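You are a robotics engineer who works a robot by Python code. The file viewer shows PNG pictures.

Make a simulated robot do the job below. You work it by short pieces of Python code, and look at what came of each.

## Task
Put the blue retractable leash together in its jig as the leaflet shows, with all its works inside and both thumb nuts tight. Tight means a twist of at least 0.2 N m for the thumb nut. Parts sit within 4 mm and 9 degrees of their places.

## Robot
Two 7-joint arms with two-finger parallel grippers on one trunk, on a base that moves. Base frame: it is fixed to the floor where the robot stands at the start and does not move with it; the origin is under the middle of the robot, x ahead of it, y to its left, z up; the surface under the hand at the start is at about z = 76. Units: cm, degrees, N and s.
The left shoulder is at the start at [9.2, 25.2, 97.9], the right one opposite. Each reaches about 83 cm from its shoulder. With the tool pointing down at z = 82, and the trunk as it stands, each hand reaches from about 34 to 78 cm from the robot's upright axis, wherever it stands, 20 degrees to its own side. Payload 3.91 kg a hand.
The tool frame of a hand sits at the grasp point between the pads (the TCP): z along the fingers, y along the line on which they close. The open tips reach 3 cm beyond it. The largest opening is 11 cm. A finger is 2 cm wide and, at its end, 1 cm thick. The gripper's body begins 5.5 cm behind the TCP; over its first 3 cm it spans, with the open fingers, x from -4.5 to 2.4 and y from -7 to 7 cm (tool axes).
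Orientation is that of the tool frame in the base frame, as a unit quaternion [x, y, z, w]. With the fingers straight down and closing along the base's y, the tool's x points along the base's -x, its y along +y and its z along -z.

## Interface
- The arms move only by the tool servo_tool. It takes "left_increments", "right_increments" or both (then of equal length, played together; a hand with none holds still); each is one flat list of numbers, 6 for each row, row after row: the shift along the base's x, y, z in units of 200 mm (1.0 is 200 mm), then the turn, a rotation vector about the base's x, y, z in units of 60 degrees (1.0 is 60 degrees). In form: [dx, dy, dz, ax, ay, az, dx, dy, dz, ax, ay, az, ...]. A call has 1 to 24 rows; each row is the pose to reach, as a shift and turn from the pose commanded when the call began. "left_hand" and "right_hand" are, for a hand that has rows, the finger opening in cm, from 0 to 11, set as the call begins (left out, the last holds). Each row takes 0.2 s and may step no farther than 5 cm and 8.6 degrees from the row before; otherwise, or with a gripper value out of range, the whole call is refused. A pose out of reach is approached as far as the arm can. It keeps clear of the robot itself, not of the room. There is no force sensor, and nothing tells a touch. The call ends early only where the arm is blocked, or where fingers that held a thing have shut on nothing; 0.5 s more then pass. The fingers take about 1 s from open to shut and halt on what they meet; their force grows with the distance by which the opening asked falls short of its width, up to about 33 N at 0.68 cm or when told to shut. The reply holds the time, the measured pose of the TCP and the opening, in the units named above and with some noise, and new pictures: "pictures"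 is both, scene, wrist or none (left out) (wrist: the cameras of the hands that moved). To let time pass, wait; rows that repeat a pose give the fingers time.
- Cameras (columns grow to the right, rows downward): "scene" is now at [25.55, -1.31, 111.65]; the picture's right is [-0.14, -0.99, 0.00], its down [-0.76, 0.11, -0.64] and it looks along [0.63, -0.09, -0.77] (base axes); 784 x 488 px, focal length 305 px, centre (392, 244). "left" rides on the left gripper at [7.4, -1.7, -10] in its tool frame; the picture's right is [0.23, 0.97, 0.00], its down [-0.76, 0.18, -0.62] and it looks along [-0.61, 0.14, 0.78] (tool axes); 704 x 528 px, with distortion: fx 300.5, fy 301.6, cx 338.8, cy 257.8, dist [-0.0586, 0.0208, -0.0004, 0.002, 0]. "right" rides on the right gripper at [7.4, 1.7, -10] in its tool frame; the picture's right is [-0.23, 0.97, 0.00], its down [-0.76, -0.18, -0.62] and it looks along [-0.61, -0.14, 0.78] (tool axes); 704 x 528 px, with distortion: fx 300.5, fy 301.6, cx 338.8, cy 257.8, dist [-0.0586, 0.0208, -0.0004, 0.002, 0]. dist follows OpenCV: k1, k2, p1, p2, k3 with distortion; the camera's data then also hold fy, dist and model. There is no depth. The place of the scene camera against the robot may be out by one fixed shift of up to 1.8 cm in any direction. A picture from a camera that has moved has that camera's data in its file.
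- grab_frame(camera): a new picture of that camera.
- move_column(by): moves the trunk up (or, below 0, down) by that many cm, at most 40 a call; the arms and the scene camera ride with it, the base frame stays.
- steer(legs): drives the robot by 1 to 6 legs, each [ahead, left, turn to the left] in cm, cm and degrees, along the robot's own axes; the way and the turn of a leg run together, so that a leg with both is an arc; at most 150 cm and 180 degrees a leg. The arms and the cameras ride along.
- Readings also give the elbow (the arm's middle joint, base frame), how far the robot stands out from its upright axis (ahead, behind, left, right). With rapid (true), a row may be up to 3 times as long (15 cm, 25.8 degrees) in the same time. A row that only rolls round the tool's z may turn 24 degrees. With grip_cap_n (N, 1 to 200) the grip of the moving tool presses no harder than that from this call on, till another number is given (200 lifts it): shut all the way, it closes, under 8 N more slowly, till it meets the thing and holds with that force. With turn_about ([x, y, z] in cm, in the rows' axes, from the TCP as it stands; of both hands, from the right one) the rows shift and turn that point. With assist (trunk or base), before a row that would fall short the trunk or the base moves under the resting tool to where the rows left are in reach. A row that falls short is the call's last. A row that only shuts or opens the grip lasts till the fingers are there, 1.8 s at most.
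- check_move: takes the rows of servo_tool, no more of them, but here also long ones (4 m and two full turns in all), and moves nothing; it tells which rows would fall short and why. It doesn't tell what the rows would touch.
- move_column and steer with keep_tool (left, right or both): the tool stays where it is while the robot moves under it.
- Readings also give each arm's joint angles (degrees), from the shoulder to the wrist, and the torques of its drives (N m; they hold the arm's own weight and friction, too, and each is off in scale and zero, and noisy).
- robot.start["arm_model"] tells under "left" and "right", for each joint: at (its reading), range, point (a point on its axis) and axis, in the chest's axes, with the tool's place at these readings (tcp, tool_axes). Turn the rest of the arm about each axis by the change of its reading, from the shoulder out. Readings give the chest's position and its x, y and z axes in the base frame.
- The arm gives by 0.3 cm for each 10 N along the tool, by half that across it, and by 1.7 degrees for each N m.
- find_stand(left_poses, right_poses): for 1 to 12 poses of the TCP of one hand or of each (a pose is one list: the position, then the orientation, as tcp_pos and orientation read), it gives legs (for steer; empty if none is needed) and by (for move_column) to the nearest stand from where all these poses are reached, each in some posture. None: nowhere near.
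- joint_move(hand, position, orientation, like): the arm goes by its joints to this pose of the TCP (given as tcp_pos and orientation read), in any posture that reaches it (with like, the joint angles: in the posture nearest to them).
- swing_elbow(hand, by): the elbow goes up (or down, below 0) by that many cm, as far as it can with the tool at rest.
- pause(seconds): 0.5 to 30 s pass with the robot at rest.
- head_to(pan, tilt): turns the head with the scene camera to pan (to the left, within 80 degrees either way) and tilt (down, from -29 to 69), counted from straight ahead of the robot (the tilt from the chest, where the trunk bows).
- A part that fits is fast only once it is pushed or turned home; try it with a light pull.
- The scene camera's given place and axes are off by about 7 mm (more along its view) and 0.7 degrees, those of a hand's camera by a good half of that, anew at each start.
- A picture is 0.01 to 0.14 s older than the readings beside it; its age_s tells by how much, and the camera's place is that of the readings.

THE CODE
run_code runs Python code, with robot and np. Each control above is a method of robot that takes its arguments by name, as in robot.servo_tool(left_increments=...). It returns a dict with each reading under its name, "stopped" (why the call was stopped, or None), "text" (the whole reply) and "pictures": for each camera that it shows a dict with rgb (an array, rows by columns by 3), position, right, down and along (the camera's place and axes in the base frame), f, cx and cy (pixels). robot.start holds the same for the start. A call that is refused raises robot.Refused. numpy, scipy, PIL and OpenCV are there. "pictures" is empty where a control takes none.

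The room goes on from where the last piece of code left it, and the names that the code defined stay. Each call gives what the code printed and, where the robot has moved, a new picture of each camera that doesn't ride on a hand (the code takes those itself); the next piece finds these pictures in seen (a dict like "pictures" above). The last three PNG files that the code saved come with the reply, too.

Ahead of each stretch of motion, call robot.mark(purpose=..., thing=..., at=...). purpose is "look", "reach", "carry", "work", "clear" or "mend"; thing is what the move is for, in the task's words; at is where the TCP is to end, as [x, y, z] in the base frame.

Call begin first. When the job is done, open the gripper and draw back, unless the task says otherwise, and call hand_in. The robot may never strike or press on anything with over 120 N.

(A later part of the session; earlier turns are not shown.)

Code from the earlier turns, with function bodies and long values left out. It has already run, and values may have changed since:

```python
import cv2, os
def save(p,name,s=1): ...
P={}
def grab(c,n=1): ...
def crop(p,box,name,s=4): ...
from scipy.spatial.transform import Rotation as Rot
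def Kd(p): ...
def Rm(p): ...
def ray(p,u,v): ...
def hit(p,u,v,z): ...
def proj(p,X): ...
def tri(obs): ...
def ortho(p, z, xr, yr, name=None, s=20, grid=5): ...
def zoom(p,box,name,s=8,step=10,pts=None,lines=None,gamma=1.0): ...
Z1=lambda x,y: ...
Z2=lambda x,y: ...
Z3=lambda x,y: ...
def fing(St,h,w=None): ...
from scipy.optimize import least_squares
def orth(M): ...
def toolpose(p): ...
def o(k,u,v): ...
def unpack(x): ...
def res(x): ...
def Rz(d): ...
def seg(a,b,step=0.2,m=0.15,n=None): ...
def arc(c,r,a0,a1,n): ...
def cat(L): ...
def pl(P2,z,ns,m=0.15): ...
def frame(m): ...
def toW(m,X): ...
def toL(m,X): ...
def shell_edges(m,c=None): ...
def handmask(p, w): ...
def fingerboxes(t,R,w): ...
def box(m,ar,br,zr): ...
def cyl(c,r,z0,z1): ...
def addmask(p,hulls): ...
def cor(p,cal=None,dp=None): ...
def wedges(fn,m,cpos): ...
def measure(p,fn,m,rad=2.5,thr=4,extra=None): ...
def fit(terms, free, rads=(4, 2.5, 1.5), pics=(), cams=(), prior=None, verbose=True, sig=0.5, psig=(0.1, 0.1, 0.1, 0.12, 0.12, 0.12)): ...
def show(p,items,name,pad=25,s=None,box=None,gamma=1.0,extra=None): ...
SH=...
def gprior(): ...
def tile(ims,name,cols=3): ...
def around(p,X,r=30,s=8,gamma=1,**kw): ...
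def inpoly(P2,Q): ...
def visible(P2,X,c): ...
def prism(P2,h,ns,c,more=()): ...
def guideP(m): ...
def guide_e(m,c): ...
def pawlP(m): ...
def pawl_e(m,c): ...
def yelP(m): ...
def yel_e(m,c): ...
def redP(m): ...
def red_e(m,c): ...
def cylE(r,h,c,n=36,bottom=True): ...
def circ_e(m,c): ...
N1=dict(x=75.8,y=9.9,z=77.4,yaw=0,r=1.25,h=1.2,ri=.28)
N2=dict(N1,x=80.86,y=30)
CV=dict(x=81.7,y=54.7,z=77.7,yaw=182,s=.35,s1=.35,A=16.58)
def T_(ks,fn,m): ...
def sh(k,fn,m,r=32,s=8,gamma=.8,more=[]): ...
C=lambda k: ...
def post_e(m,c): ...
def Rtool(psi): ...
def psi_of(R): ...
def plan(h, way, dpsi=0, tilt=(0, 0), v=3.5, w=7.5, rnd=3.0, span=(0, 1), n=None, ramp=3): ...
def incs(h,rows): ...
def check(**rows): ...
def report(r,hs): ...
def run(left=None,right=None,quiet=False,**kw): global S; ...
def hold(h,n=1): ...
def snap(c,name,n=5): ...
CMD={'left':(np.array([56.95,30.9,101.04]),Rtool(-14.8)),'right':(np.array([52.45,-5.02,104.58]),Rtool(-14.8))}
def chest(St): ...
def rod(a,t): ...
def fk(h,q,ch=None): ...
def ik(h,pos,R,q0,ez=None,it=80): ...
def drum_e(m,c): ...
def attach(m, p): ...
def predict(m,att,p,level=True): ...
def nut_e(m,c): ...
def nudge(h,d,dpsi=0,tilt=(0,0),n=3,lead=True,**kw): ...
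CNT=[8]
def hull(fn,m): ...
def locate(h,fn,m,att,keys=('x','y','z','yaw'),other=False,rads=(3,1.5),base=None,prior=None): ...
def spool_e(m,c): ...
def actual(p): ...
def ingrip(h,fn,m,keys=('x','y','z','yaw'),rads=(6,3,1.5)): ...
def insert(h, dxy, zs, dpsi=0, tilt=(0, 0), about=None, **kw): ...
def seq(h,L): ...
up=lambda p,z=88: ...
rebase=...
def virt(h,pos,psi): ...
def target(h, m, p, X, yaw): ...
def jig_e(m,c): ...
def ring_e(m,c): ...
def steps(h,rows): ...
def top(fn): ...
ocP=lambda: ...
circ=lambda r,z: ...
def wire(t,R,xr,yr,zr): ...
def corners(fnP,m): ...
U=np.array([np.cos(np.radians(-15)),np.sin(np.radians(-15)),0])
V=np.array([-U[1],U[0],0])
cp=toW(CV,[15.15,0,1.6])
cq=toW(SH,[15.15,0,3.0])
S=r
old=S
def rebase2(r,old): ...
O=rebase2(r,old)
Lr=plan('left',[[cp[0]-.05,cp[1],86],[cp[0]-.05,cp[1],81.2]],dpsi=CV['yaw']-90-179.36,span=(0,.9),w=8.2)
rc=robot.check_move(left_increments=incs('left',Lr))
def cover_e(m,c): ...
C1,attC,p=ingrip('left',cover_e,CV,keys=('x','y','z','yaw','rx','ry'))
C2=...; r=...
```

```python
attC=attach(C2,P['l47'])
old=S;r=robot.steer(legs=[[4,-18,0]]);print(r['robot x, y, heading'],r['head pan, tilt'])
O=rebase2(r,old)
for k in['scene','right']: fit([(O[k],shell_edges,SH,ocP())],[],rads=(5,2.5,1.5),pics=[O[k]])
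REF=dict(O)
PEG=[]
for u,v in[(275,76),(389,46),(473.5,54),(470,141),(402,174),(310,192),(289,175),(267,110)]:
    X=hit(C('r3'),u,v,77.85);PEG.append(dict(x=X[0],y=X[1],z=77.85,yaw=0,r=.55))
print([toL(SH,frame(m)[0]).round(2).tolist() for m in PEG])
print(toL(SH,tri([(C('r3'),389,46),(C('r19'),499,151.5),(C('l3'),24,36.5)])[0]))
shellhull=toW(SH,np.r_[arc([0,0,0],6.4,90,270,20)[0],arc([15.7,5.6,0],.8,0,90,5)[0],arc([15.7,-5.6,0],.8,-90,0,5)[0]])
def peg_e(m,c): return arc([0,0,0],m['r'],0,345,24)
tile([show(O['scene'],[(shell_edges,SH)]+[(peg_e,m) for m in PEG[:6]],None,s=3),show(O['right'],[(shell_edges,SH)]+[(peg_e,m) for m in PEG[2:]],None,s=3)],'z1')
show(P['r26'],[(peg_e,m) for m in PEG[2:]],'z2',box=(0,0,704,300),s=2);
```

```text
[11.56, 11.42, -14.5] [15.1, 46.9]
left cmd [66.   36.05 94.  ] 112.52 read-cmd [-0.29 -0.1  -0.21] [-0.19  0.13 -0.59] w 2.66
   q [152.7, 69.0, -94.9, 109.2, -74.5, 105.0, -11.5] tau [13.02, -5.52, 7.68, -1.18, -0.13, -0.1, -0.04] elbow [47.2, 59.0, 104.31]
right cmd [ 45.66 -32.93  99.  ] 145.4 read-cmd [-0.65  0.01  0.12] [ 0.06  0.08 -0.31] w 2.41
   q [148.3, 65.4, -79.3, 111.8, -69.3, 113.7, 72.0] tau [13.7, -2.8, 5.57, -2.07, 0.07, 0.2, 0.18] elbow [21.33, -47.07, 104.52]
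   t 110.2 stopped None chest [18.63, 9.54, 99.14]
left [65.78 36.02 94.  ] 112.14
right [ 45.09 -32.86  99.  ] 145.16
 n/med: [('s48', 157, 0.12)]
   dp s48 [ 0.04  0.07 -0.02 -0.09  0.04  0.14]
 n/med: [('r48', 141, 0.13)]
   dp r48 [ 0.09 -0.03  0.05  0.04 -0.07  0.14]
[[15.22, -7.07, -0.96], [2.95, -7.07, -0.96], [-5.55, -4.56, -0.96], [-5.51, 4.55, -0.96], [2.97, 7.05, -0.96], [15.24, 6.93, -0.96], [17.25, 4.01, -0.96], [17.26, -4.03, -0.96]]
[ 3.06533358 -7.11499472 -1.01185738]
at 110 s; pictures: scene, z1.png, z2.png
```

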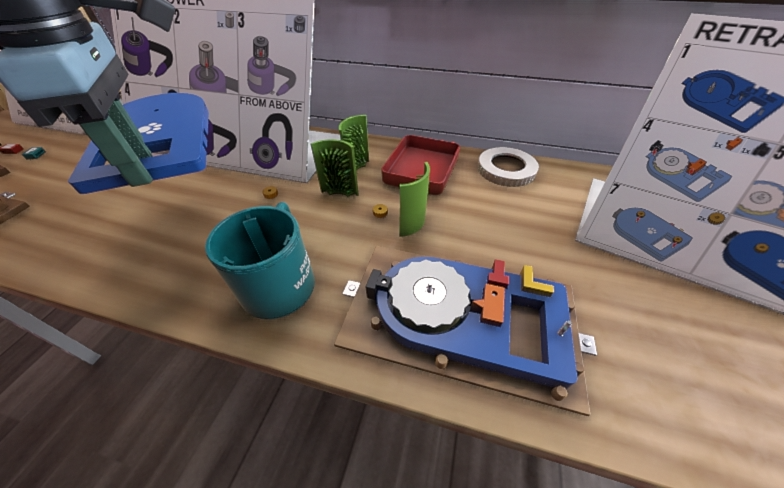

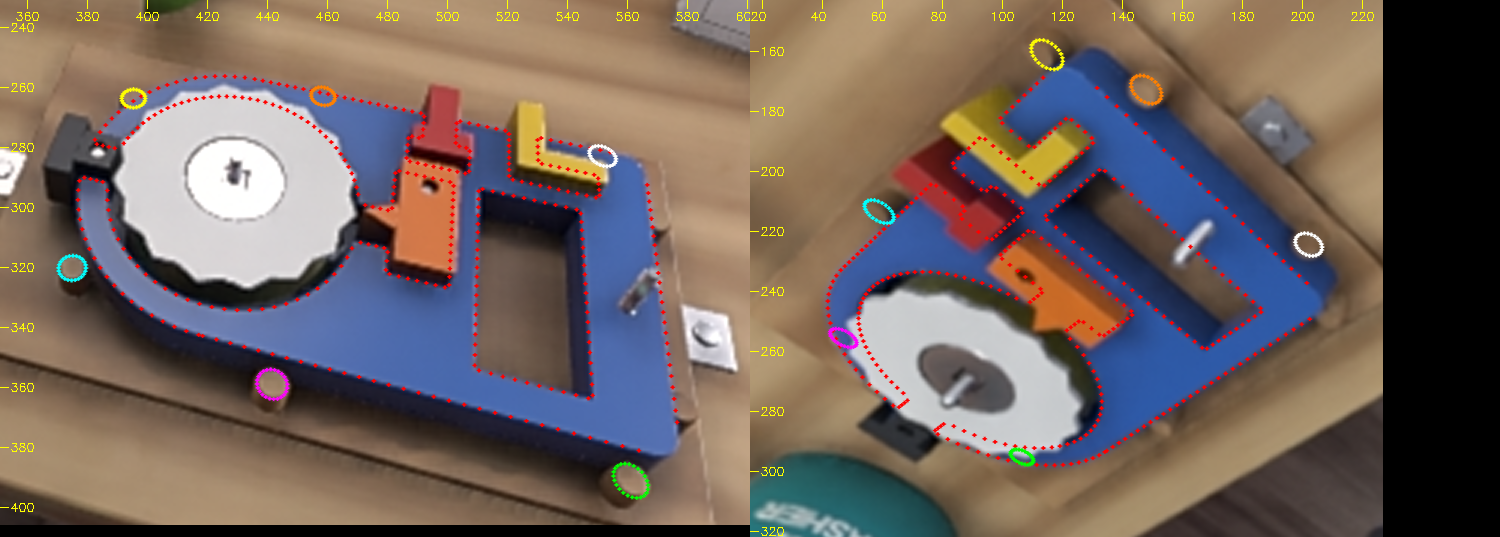

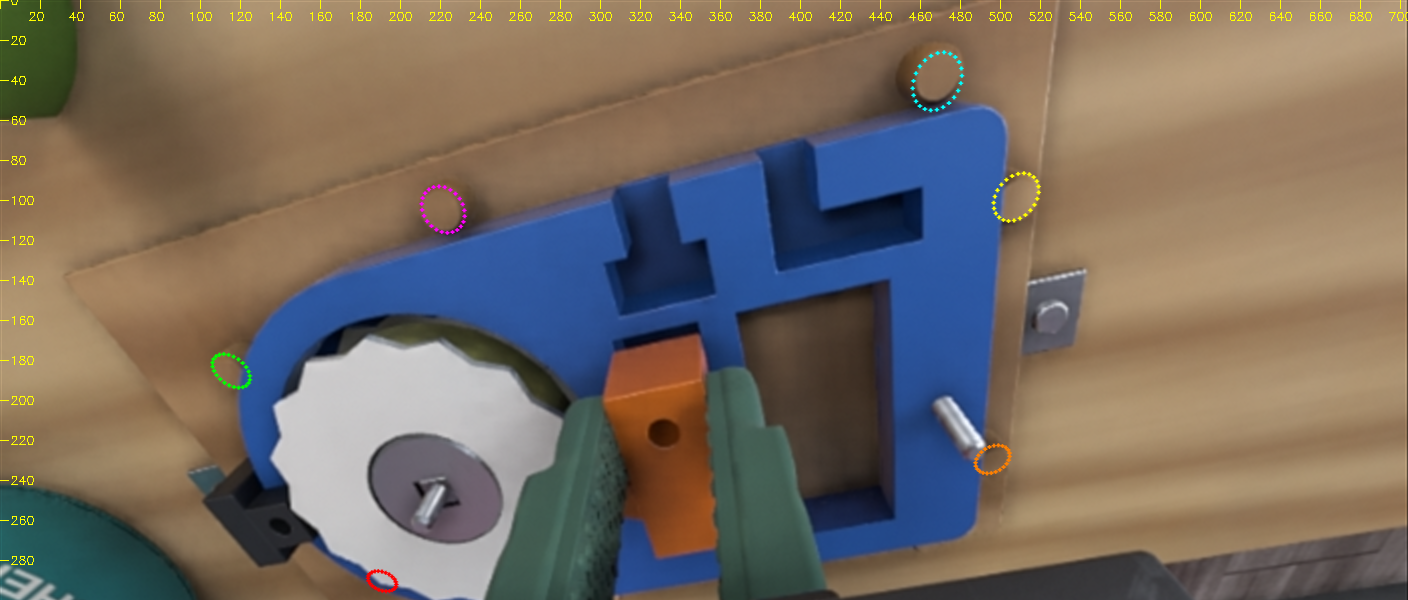

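```python
gt,ga=target('left',C2,P['l47'],toW(SH,[0,0,2.6+.5+1.5]),SH['yaw']);gt-=[.05,0,-.1];print(gt,ga)
Lr=plan('left',[[gt[0],gt[1],93],gt],dpsi=ga-psi_of(CMD['left'][1]),rnd=4.5,span=(0,.75),v=3.2);print(len(Lr),steps('left',Lr))
rc=robot.check_move(left_increments=incs('left',Lr));print(rc['text'])
def lkalign(p,ref,excl,verbose=True):
    q=cor(ref);g0=cv2.cvtColor(ref['rgb'],cv2.COLOR_RGB2GRAY);g1=cv2.cvtColor(p['rgb'],cv2.COLOR_RGB2GRAY)
    M=np.zeros_like(g0);H,Wd=g0.shape
    vv,uu=np.mgrid[0:H:4,0:Wd:4];K,d=Kd(q);xy=cv2.undistortPoints(np.stack([uu,vv],-1).reshape(-1,1,2).astype(float),K,d)[:,0]
    w=np.c_[xy,np.ones(len(xy))]@Rm(q);X=q['position']+w*((77-q['position'][2])/w[:,2])[:,None]
    ok=((X@U>43)&(X@U<88)&(abs(X@V-12)<50)&(w[:,2]<0)).reshape(uu.shape);M=cv2.resize(ok.astype(np.uint8),(Wd,H),interpolation=cv2.INTER_NEAREST)
    E=(ref['mask']|p['mask']).copy()
    for B in excl: cv2.fillConvexPoly(E,cv2.convexHull(np.clip(proj(q,B),-3000,3000).astype(np.int32)),1)
    M[cv2.dilate(E,np.ones((19,19),np.uint8))>0]=0
    def nrm(g):
        l=np.log(g.astype(np.float32)+15);return np.clip(128+160*(l-cv2.GaussianBlur(l,(0,0),3)),0,255).astype(np.uint8)
    a,b=nrm(g0),nrm(g1);f0=cv2.goodFeaturesToTrack(a,200,.03,7,mask=M,blockSize=7)
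    f1,st,er=cv2.calcOpticalFlowPyrLK(a,b,f0,None,winSize=(13,13),maxLevel=1)
    k=(st[:,0]==1)&(er[:,0]<9)&(np.linalg.norm(f1-f0,axis=2)[:,0]<6);f0=f0[k,0];f1=f1[k,0]
    X=np.array([hit(q,u,v,77.5) for u,v in f0]);wt=1/(1+(np.linalg.norm(X-toW(SH,[6,0,0]),axis=1)/22)**2)
    s=least_squares(lambda dp:np.r_[((proj(cor(p,dp=dp),X)-f1)*wt[:,None]/.15).ravel(),dp/[.15,.15,.15,.2,.2,.2]],ref['dp'].copy(),loss='soft_l1')
    p['dp']=s.x
    if verbose: print(' lk',p['name'],len(f0),np.median(abs(proj(cor(p),X)-f1)).round(2),'flow',np.median(f1-f0,0).round(2),s.x.round(2))
def armhull(h):
    pp_=fk(h,S[h+'_joint angles'],chest(S))[2];t,R=CMD[h][0],CMD[h][1].as_matrix()
    return [np.array([[x,y,z] for x in(4,10) for y in(-4,4) for z in(-8,-14)])@R.T+t,cyl(t,5,t[2]+10,t[2]+20)]
def covocc(m):
    h=m['h'];L=[np.r_[arc([0,0,0],6.4,90,270,20)[0],[[9.8,-6.4,0],[9.8,6.4,0]]]]+[np.array([[a,b,0] for a in ar for b in br]) for ar,br in[((9,16.5),(3,6.4)),((9,16.5),(-6.4,-5)),((13.8,16.5),(-6,6))]]
    return [toW(m,np.r_[X,X-[0,0,h]]) for X in L]
def locate_cover(m,att):
    n=CNT[0];CNT[0]+=1;ps=[snap('left','l%d'%n),snap('scene','s%d'%n),snap('right','r%d'%n)]
    M=predict(m,att,ps[0],level=False)
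    for p in ps[1:]:
        addmask(p,armhull('left'));lkalign(p,REF[p['cam']],covocc(M))
    fit([(p,cover_e,M) for p in ps[1:]],[(M,['x','y','z','yaw'])],rads=(4,2),verbose=False)
    fit([(ps[0],cover_e,M)],[],pics=[ps[0]],rads=(6,3),verbose=False)
    fit([(p,cover_e,M) for p in ps]+[(ps[0],shell_edges,SH,covocc(M)+ocP())],[(M,['x','y','z','yaw','rx','ry'])],pics=[ps[0]],rads=(2.5,1.5))
    for nm,X in[('hole1',[0,0,0]),('hole2',[15.2,-1,0])]: print(nm,(toL(SH,toW(M,X))-X).round(3),'world',(toW(M,X)-toW(SH,X)).round(3))
    print('tool seen - cmd',(actual(ps[0])[0]-CMD['left'][0]).round(2))
    tile([show(ps[0],[(cover_e,M),(shell_edges,SH)],None,box=(0,0,500,320),s=2),show(ps[1],[(cover_e,M),(shell_edges,SH)],None,box=(320,200,653,413),s=3),show(ps[2],[(cover_e,M),(shell_edges,SH)],None,box=(0,130,333,343),s=3)],'z1',2)
    return M,ps
if 'every row' in rc['text']:
    r=run(left=Lr)
    C3,ps=locate_cover(C2,attC)
```

```text
[ 53.7471544  -11.37470296  85.00468934] 165.13605771252585
21 (np.float64(3.09), np.float64(4.85))
every row is in reach
left cmd [ 53.75 -11.37  85.  ] 165.14 read-cmd [ 0.06 -0.01 -0.11] [-0.1   0.13 -0.2 ] w 2.66
   q [145.1, -6.0, -101.1, 80.6, -69.6, 80.6, 82.7] tau [19.09, 2.97, 7.2, -2.0, -0.09, 0.14, -0.03] elbow [55.23, 19.33, 107.84]
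   t 114.9 stopped None chest [18.64, 9.31, 99.21]
 lk s49 45 0.07 flow [-0.37  0.31] [ 0.03  0.08 -0.   -0.09  0.05  0.12]
 lk r49 21 0.13 flow [-0.29  0.32] [ 0.03 -0.01  0.13  0.18 -0.11 -0.02]
 n/med: [('l49', 78, 0.22), ('s49', 153, 0.14), ('r49', 49, 0.25), ('l49', 20, 0.14)]
   x=57.83(0.01) y=3.16(0.01) z=83.40(0.02) yaw=-105.21(0.07) rx=-0.07(0.09) ry=0.15(0.09)
   dp l49 [ 0.08 -0.03  0.02 -0.18 -0.06  0.25]
hole1 [0.078 0.13  4.585] world [ 0.105 -0.109  4.585]
hole2 [0.076 0.1   4.616] world [ 0.076 -0.1    4.616]
tool seen - cmd [ 0.13 -0.09 -0.08]
at 115 s; pictures: scene, z1.png
```

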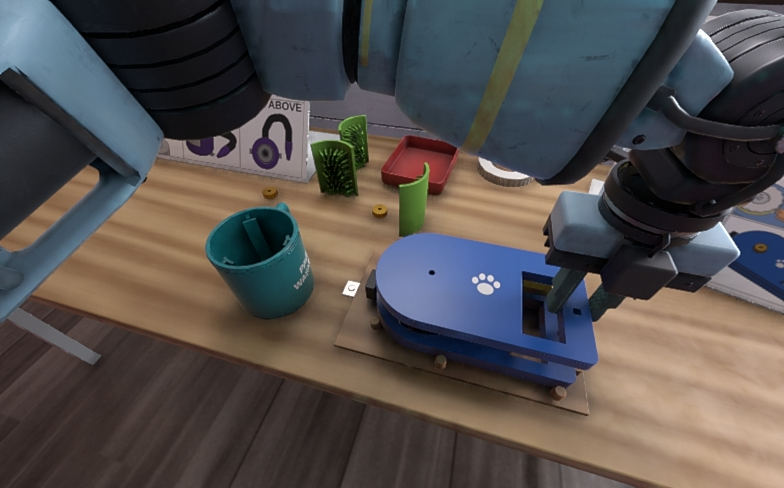

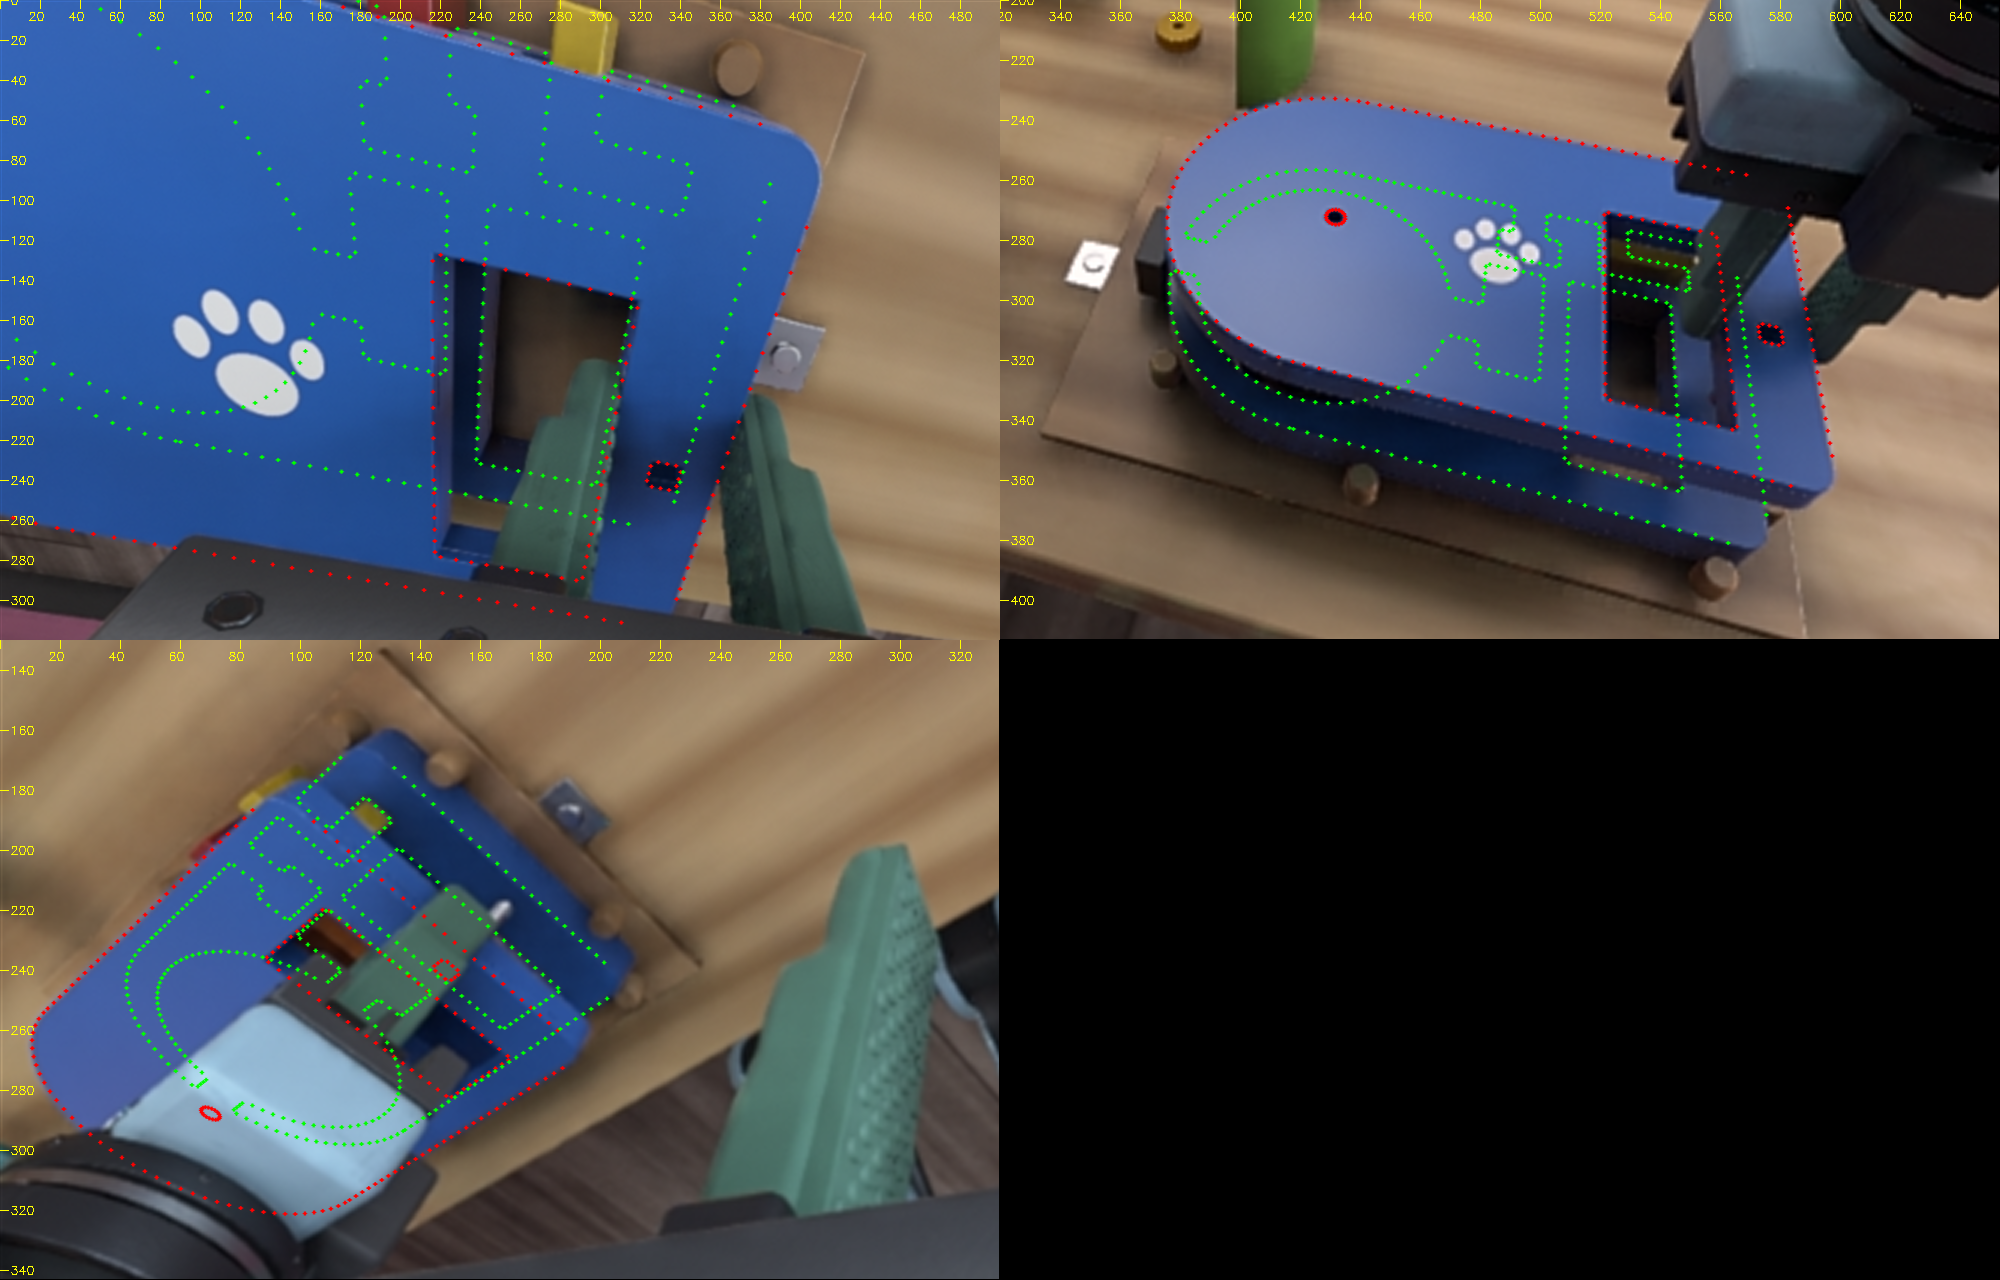

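```python
attC=attach(C3,ps[0])
insert('left',[-.07,.09],[.15,.4,.7,1.05,1.25],dpsi=.1,about=toW(C3,[15.2,-1,0]))
C4,ps=locate_cover(C3,attC)
```

```text
left cmd [ 53.68 -11.28  83.75] 165.24 read-cmd [ 0.07 -0.15 -0.19] [-0.1   0.13 -0.3 ] w 2.66
   q [144.9, -6.1, -102.6, 81.4, -69.6, 78.8, 83.0] tau [19.61, 3.13, 7.68, -1.86, -0.13, 0.2, 0.0] elbow [55.66, 19.17, 107.6]
   t 116.3 stopped None chest [18.69, 9.38, 99.08]
 lk s50 41 0.08 flow [-0.47 -0.2 ] [ 0.02  0.15  0.   -0.18  0.03  0.11]
 lk r50 16 0.09 flow [-0.78  0.26] [ 0.    0.05  0.26  0.02 -0.04 -0.09]
 n/med: [('l50', 78, 0.38), ('s50', 154, 0.13), ('r50', 45, 0.28), ('l50', 20, 0.18)]
   x=57.77(0.01) y=3.26(0.01) z=82.09(0.02) yaw=-105.19(0.07) rx=-0.17(0.09) ry=0.14(0.10)
   dp l50 [ 0.13  0.03  0.02 -0.11 -0.    0.23]
hole1 [0.004 0.051 3.279] world [ 0.048 -0.018  3.279]
hole2 [0.003 0.028 3.334] world [ 0.026 -0.01   3.334]
tool seen - cmd [ 0.13 -0.09 -0.15]
at 116 s; pictures: scene, z1.png
```

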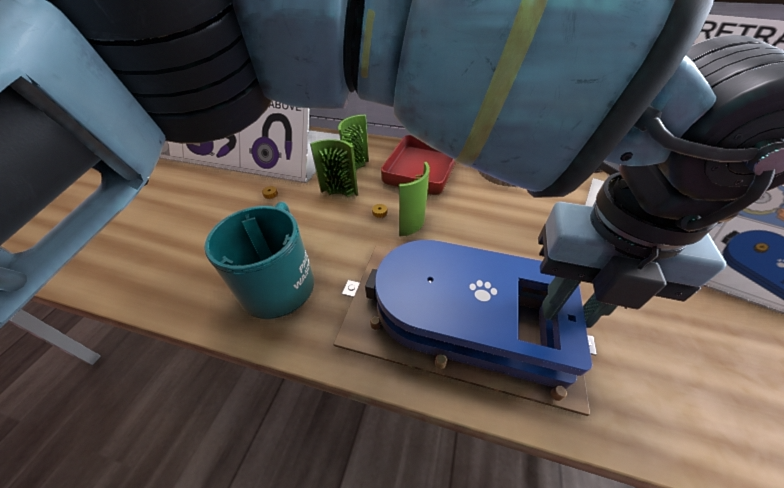

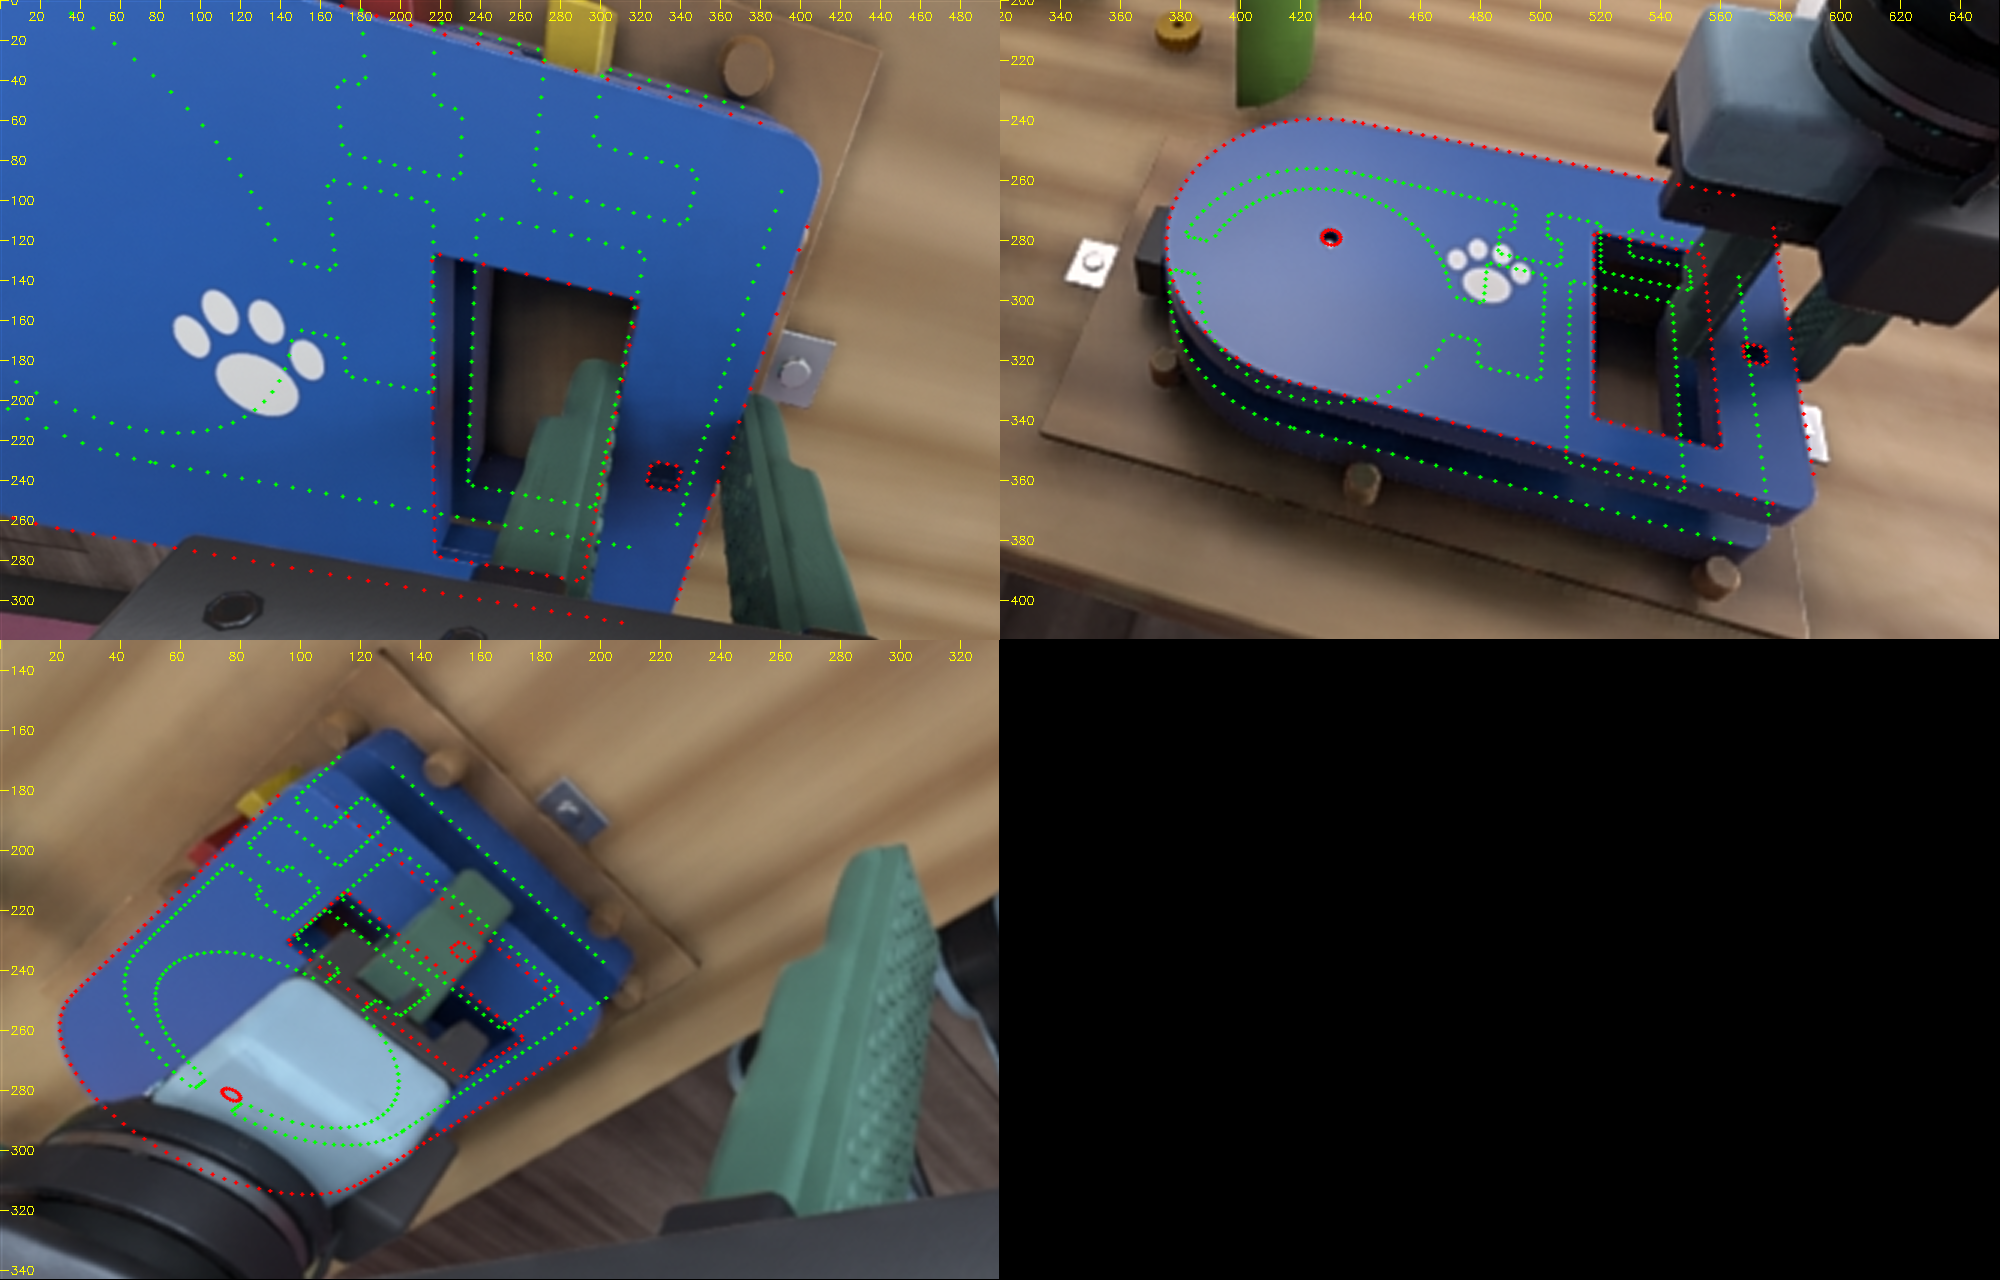

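```python
insert('left',[-.028,.0],[.15,.4,.7,.95,1.1],dpsi=.05,about=toW(C4,[15.2,-1,0]))
C5,ps=locate_cover(C4,attC)
```

```text
left cmd [ 53.65 -11.28  82.65] 165.29 read-cmd [ 0.   -0.11 -0.16] [ 0.01  0.11 -0.35] w 2.66
   q [144.0, -6.3, -103.3, 81.5, -70.4, 78.0, 83.3] tau [18.72, 1.96, 7.18, -2.12, -0.13, 0.08, -0.06] elbow [55.4, 18.83, 106.73]
   t 117.6 stopped None chest [18.69, 9.38, 99.09]
 lk s51 43 0.09 flow [-0.53 -0.2 ] [ 0.03  0.1  -0.02 -0.11  0.04  0.11]
 lk r51 15 0.15 flow [-0.4   0.47] [ 0.09 -0.03  0.14  0.16 -0.06  0.06]
 n/med: [('l51', 77, 0.22), ('s51', 153, 0.16), ('r51', 44, 0.3), ('l51', 20, 0.18)]
   x=57.75(0.01) y=3.21(0.01) z=81.03(0.02) yaw=-105.17(0.07) rx=-0.05(0.10) ry=0.10(0.10)
   dp l51 [ 0.09 -0.02 -0.1  -0.03 -0.05  0.25]
hole1 [0.056 0.041 2.221] world [ 0.025 -0.065  2.221]
hole2 [0.055 0.023 2.243] world [ 0.008 -0.059  2.243]
tool seen - cmd [ 0.16 -0.14 -0.12]
at 118 s; pictures: scene, z1.png
```

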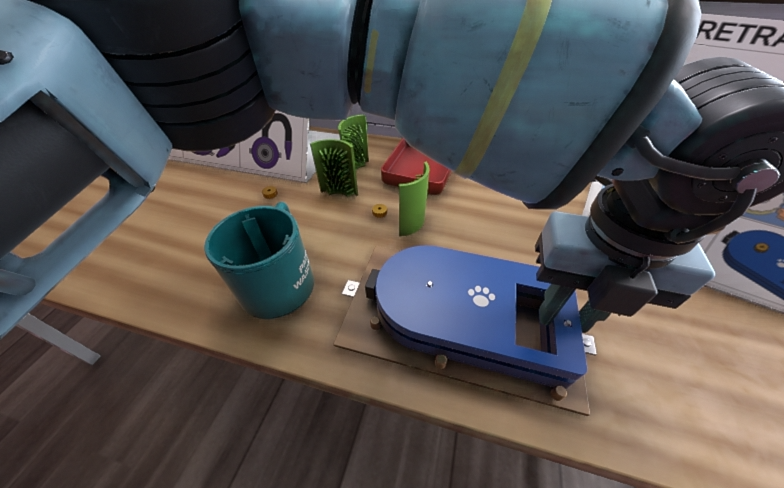

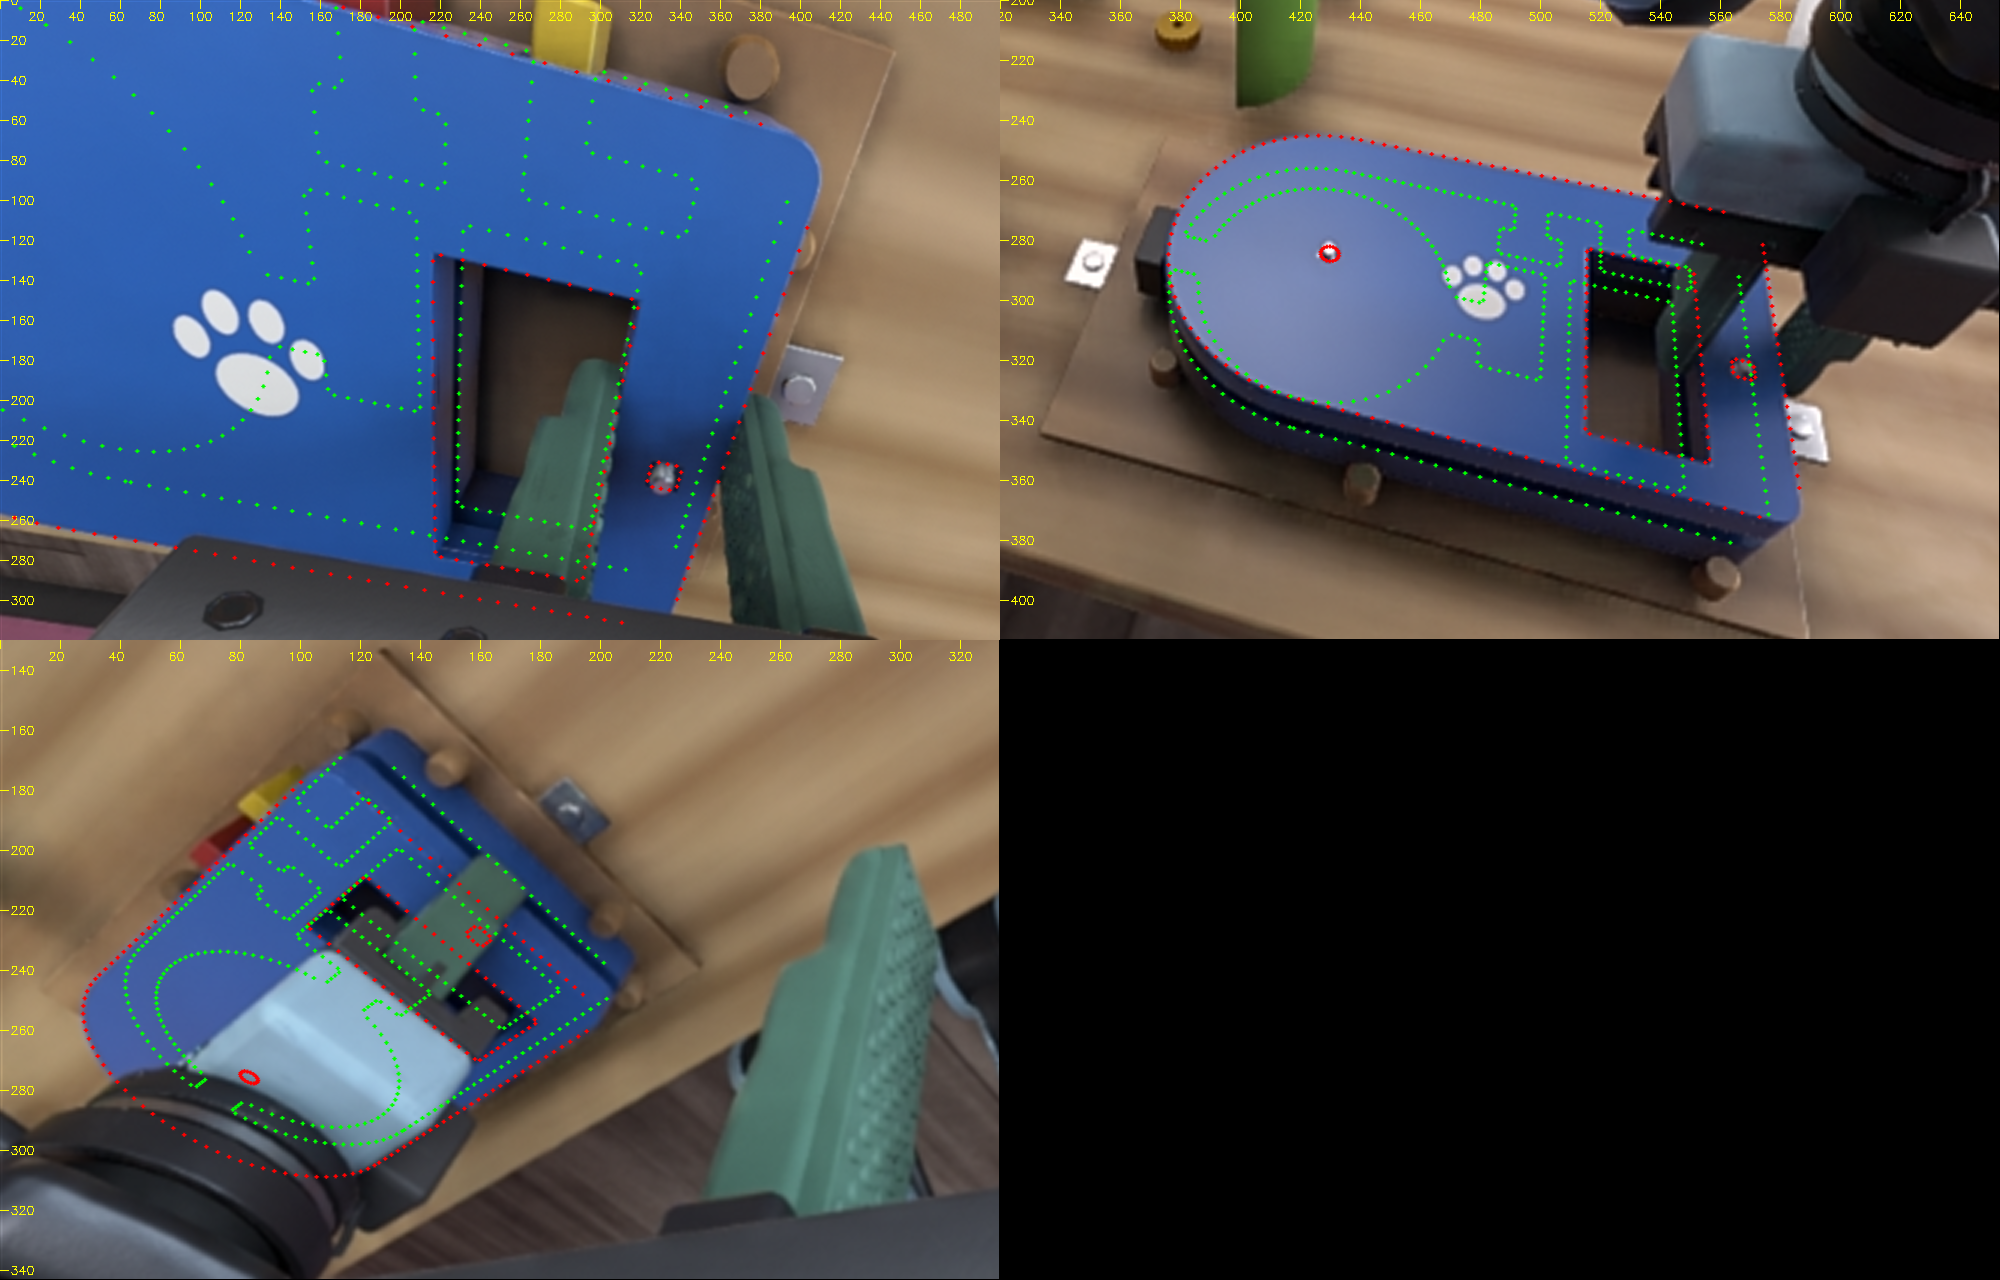

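```python
insert('left',[-.01,.04],[.25,.55,.75,.84])
C6,ps=locate_cover(C5,attC)
```

```text
left cmd [ 53.64 -11.24  81.81] 165.29 read-cmd [ 0.04 -0.12 -0.11] [-0.11  0.01 -0.57] w 2.66
   q [143.4, -6.3, -103.9, 81.9, -71.0, 77.3, 83.6] tau [17.37, 1.65, 6.16, -1.87, -0.07, 0.22, 0.0] elbow [55.28, 19.01, 106.54]
   t 118.9 stopped None chest [18.68, 9.38, 99.09]
 lk s52 45 0.07 flow [-0.53 -0.2 ] [ 0.03  0.09 -0.01 -0.11  0.06  0.12]
 lk r52 13 0.06 flow [-0.47  0.36] [ 0.02 -0.    0.15  0.13 -0.13  0.01]
 n/med: [('l52', 78, 0.22), ('s52', 152, 0.11), ('r52', 45, 0.4), ('l52', 0, None)]
   x=57.71(0.01) y=3.32(0.01) z=80.33(0.02) yaw=-105.22(0.07) rx=0.01(0.10) ry=0.14(0.11)
   dp l52 [ 0.17  0.13 -0.05  0.03 -0.06  0.13]
hole1 [-0.043 -0.019  1.521] world [-0.007  0.047  1.521]
hole2 [-0.045 -0.05   1.531] world [-0.037  0.057  1.531]
tool seen - cmd [ 0.12 -0.07  0.02]
at 119 s; pictures: scene, z1.png
```

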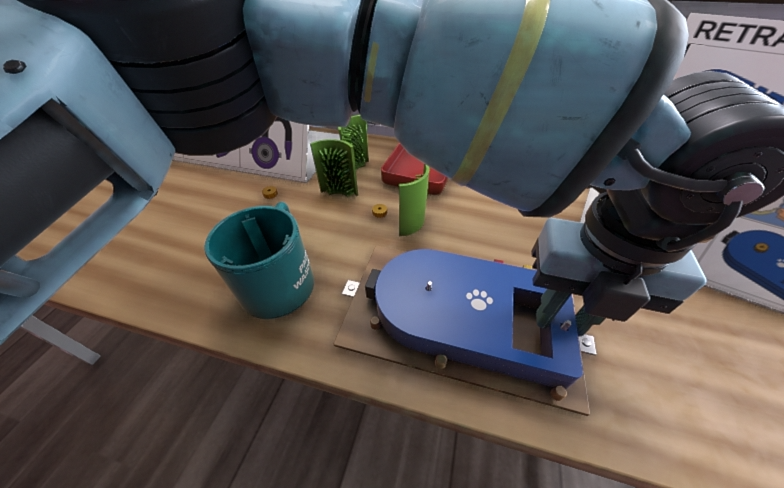

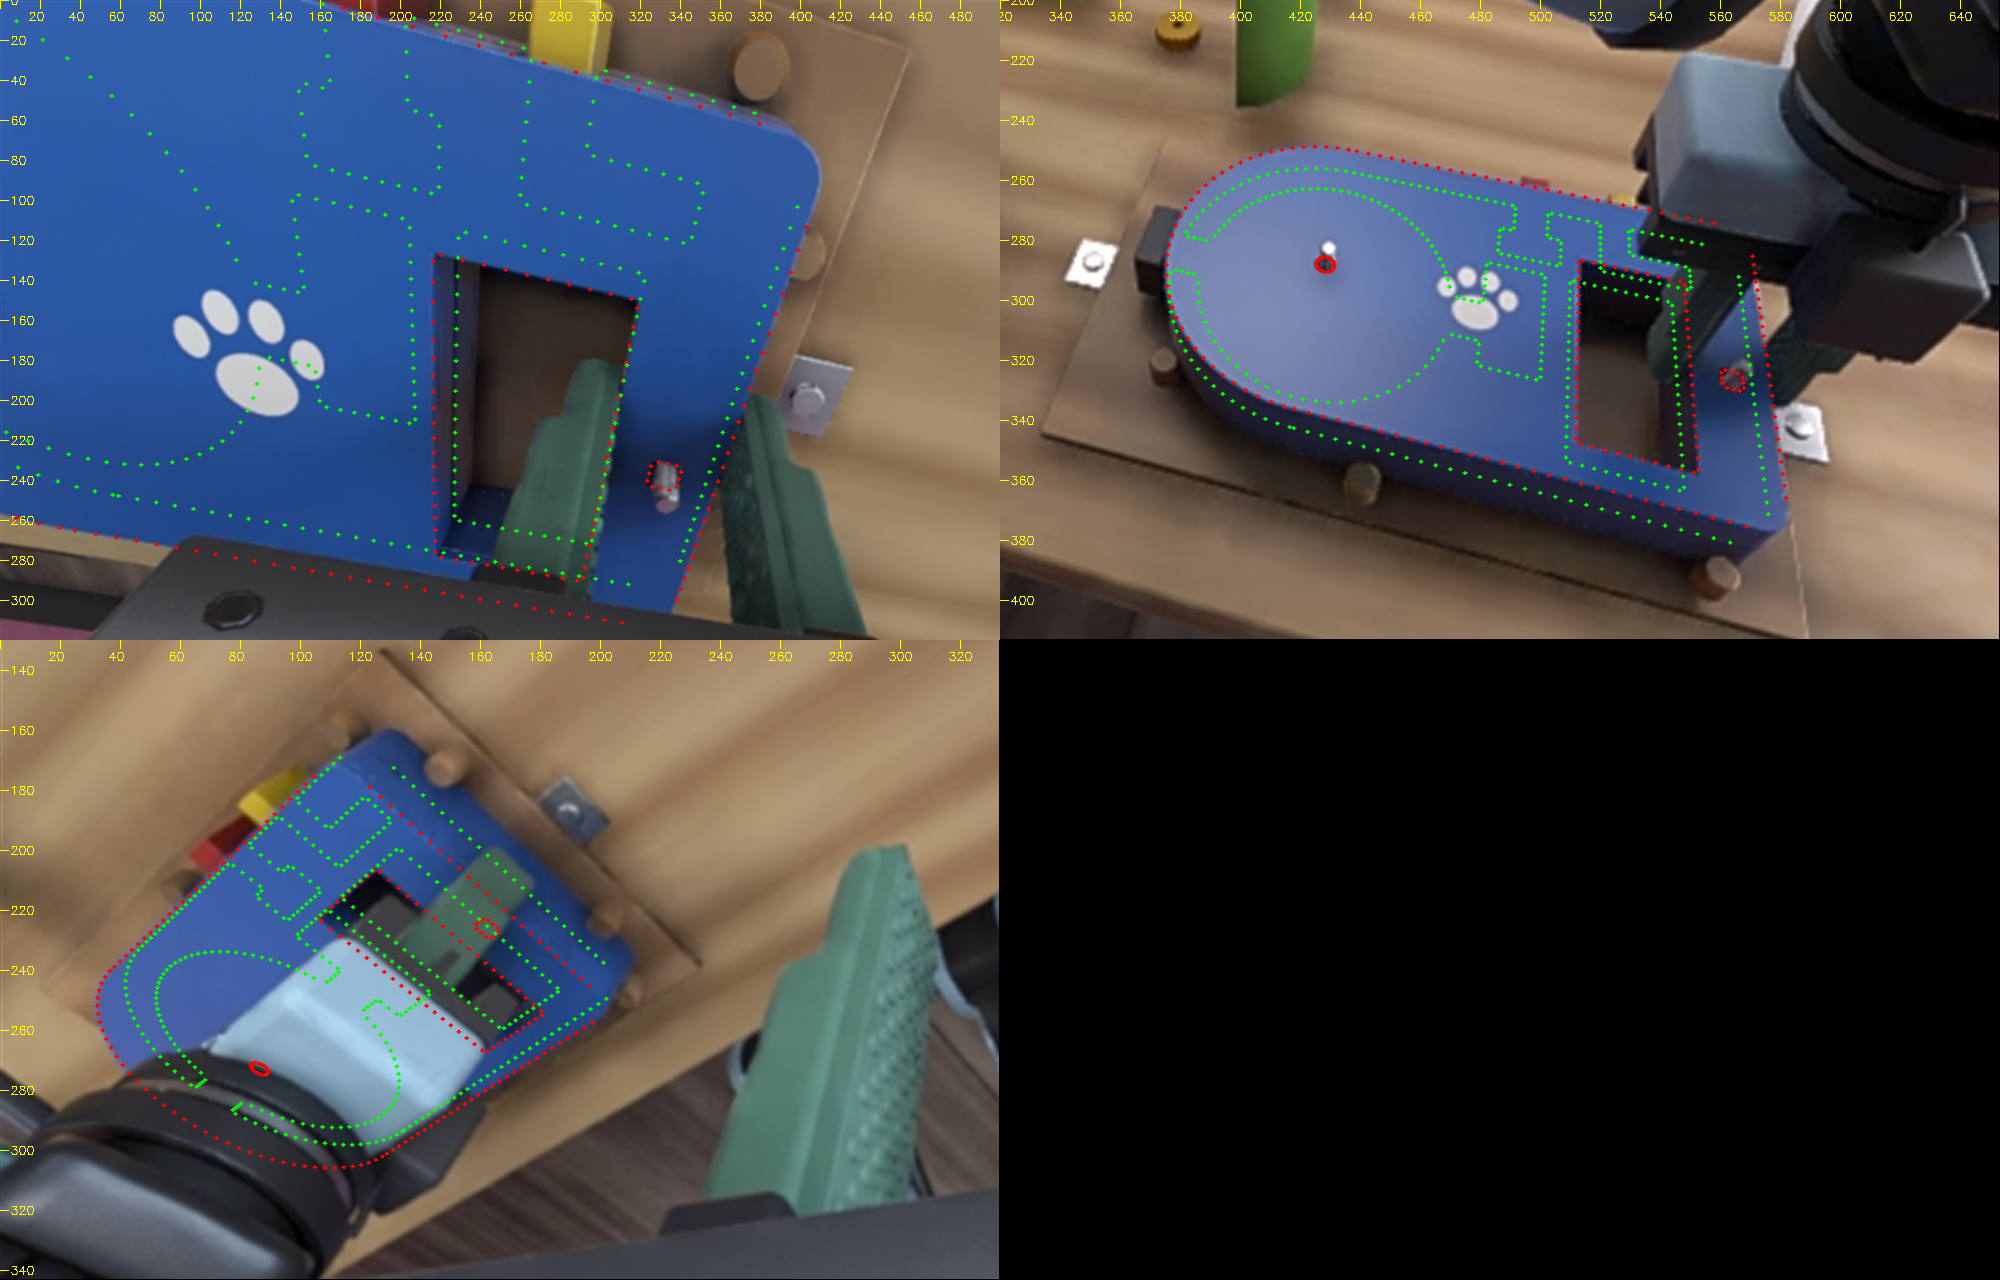

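```python
CVP=dict(C6,rx=0,ry=0)
c=CMD['left'][0]
Lr=hold('left')+plan('left',[[c[0],c[1],91.5],[N1['x']-.1,N1['y']+.05,91.5],[N1['x']-.1,N1['y']+.05,84]],dpsi=50-165.29,rnd=[4,3],span=(.08,.88),w=8.2,v=3.5);print(len(Lr),steps('left',Lr))
rc=robot.check_move(left_increments=incs('left',Lr));print(rc['text'])
if 'every row' in rc['text']:
    robot.mark(purpose="reach",thing="thumb nut",at=[N1['x'],N1['y'],79.3])
    r=run(left=Lr,left_hand=4.3)
    for c_,n in[('left','l53'),('scene','s53'),('right','r53')]: snap(c_,n,6)
    CNT[0]=54
    show(P['l53'],[(nut_e,N1)],'z1',box=(0,0,704,380),s=2)
    tile([around(P[k],frame(m)[0]-[0,0,.5],rr,s,gamma=.8) for k,m,rr,s in[('l20',N1,40,6),('l53',N1,40,6),('s43',N1,20,12),('l44',N2,40,6),('l4',N1,40,6),('s53',N2,15,16)]],'z2')
```

```text
22 (np.float64(2.99), np.float64(7.83))
every row is in reach
left cmd [75.75 10.03 84.  ] 50.0 read-cmd [-0.03 -0.06 -0.28] [ 0.16  0.2  -0.05] w 4.25
   q [134.9, 24.6, -94.9, 74.2, -82.5, 90.9, -65.9] tau [22.41, -0.65, 7.43, -0.54, -0.03, -0.03, -0.05] elbow [59.73, 36.27, 102.04]
   t 123.9 stopped None chest [18.7, 9.38, 99.06]
at 124 s; pictures: scene, z1.png, z2.png
```

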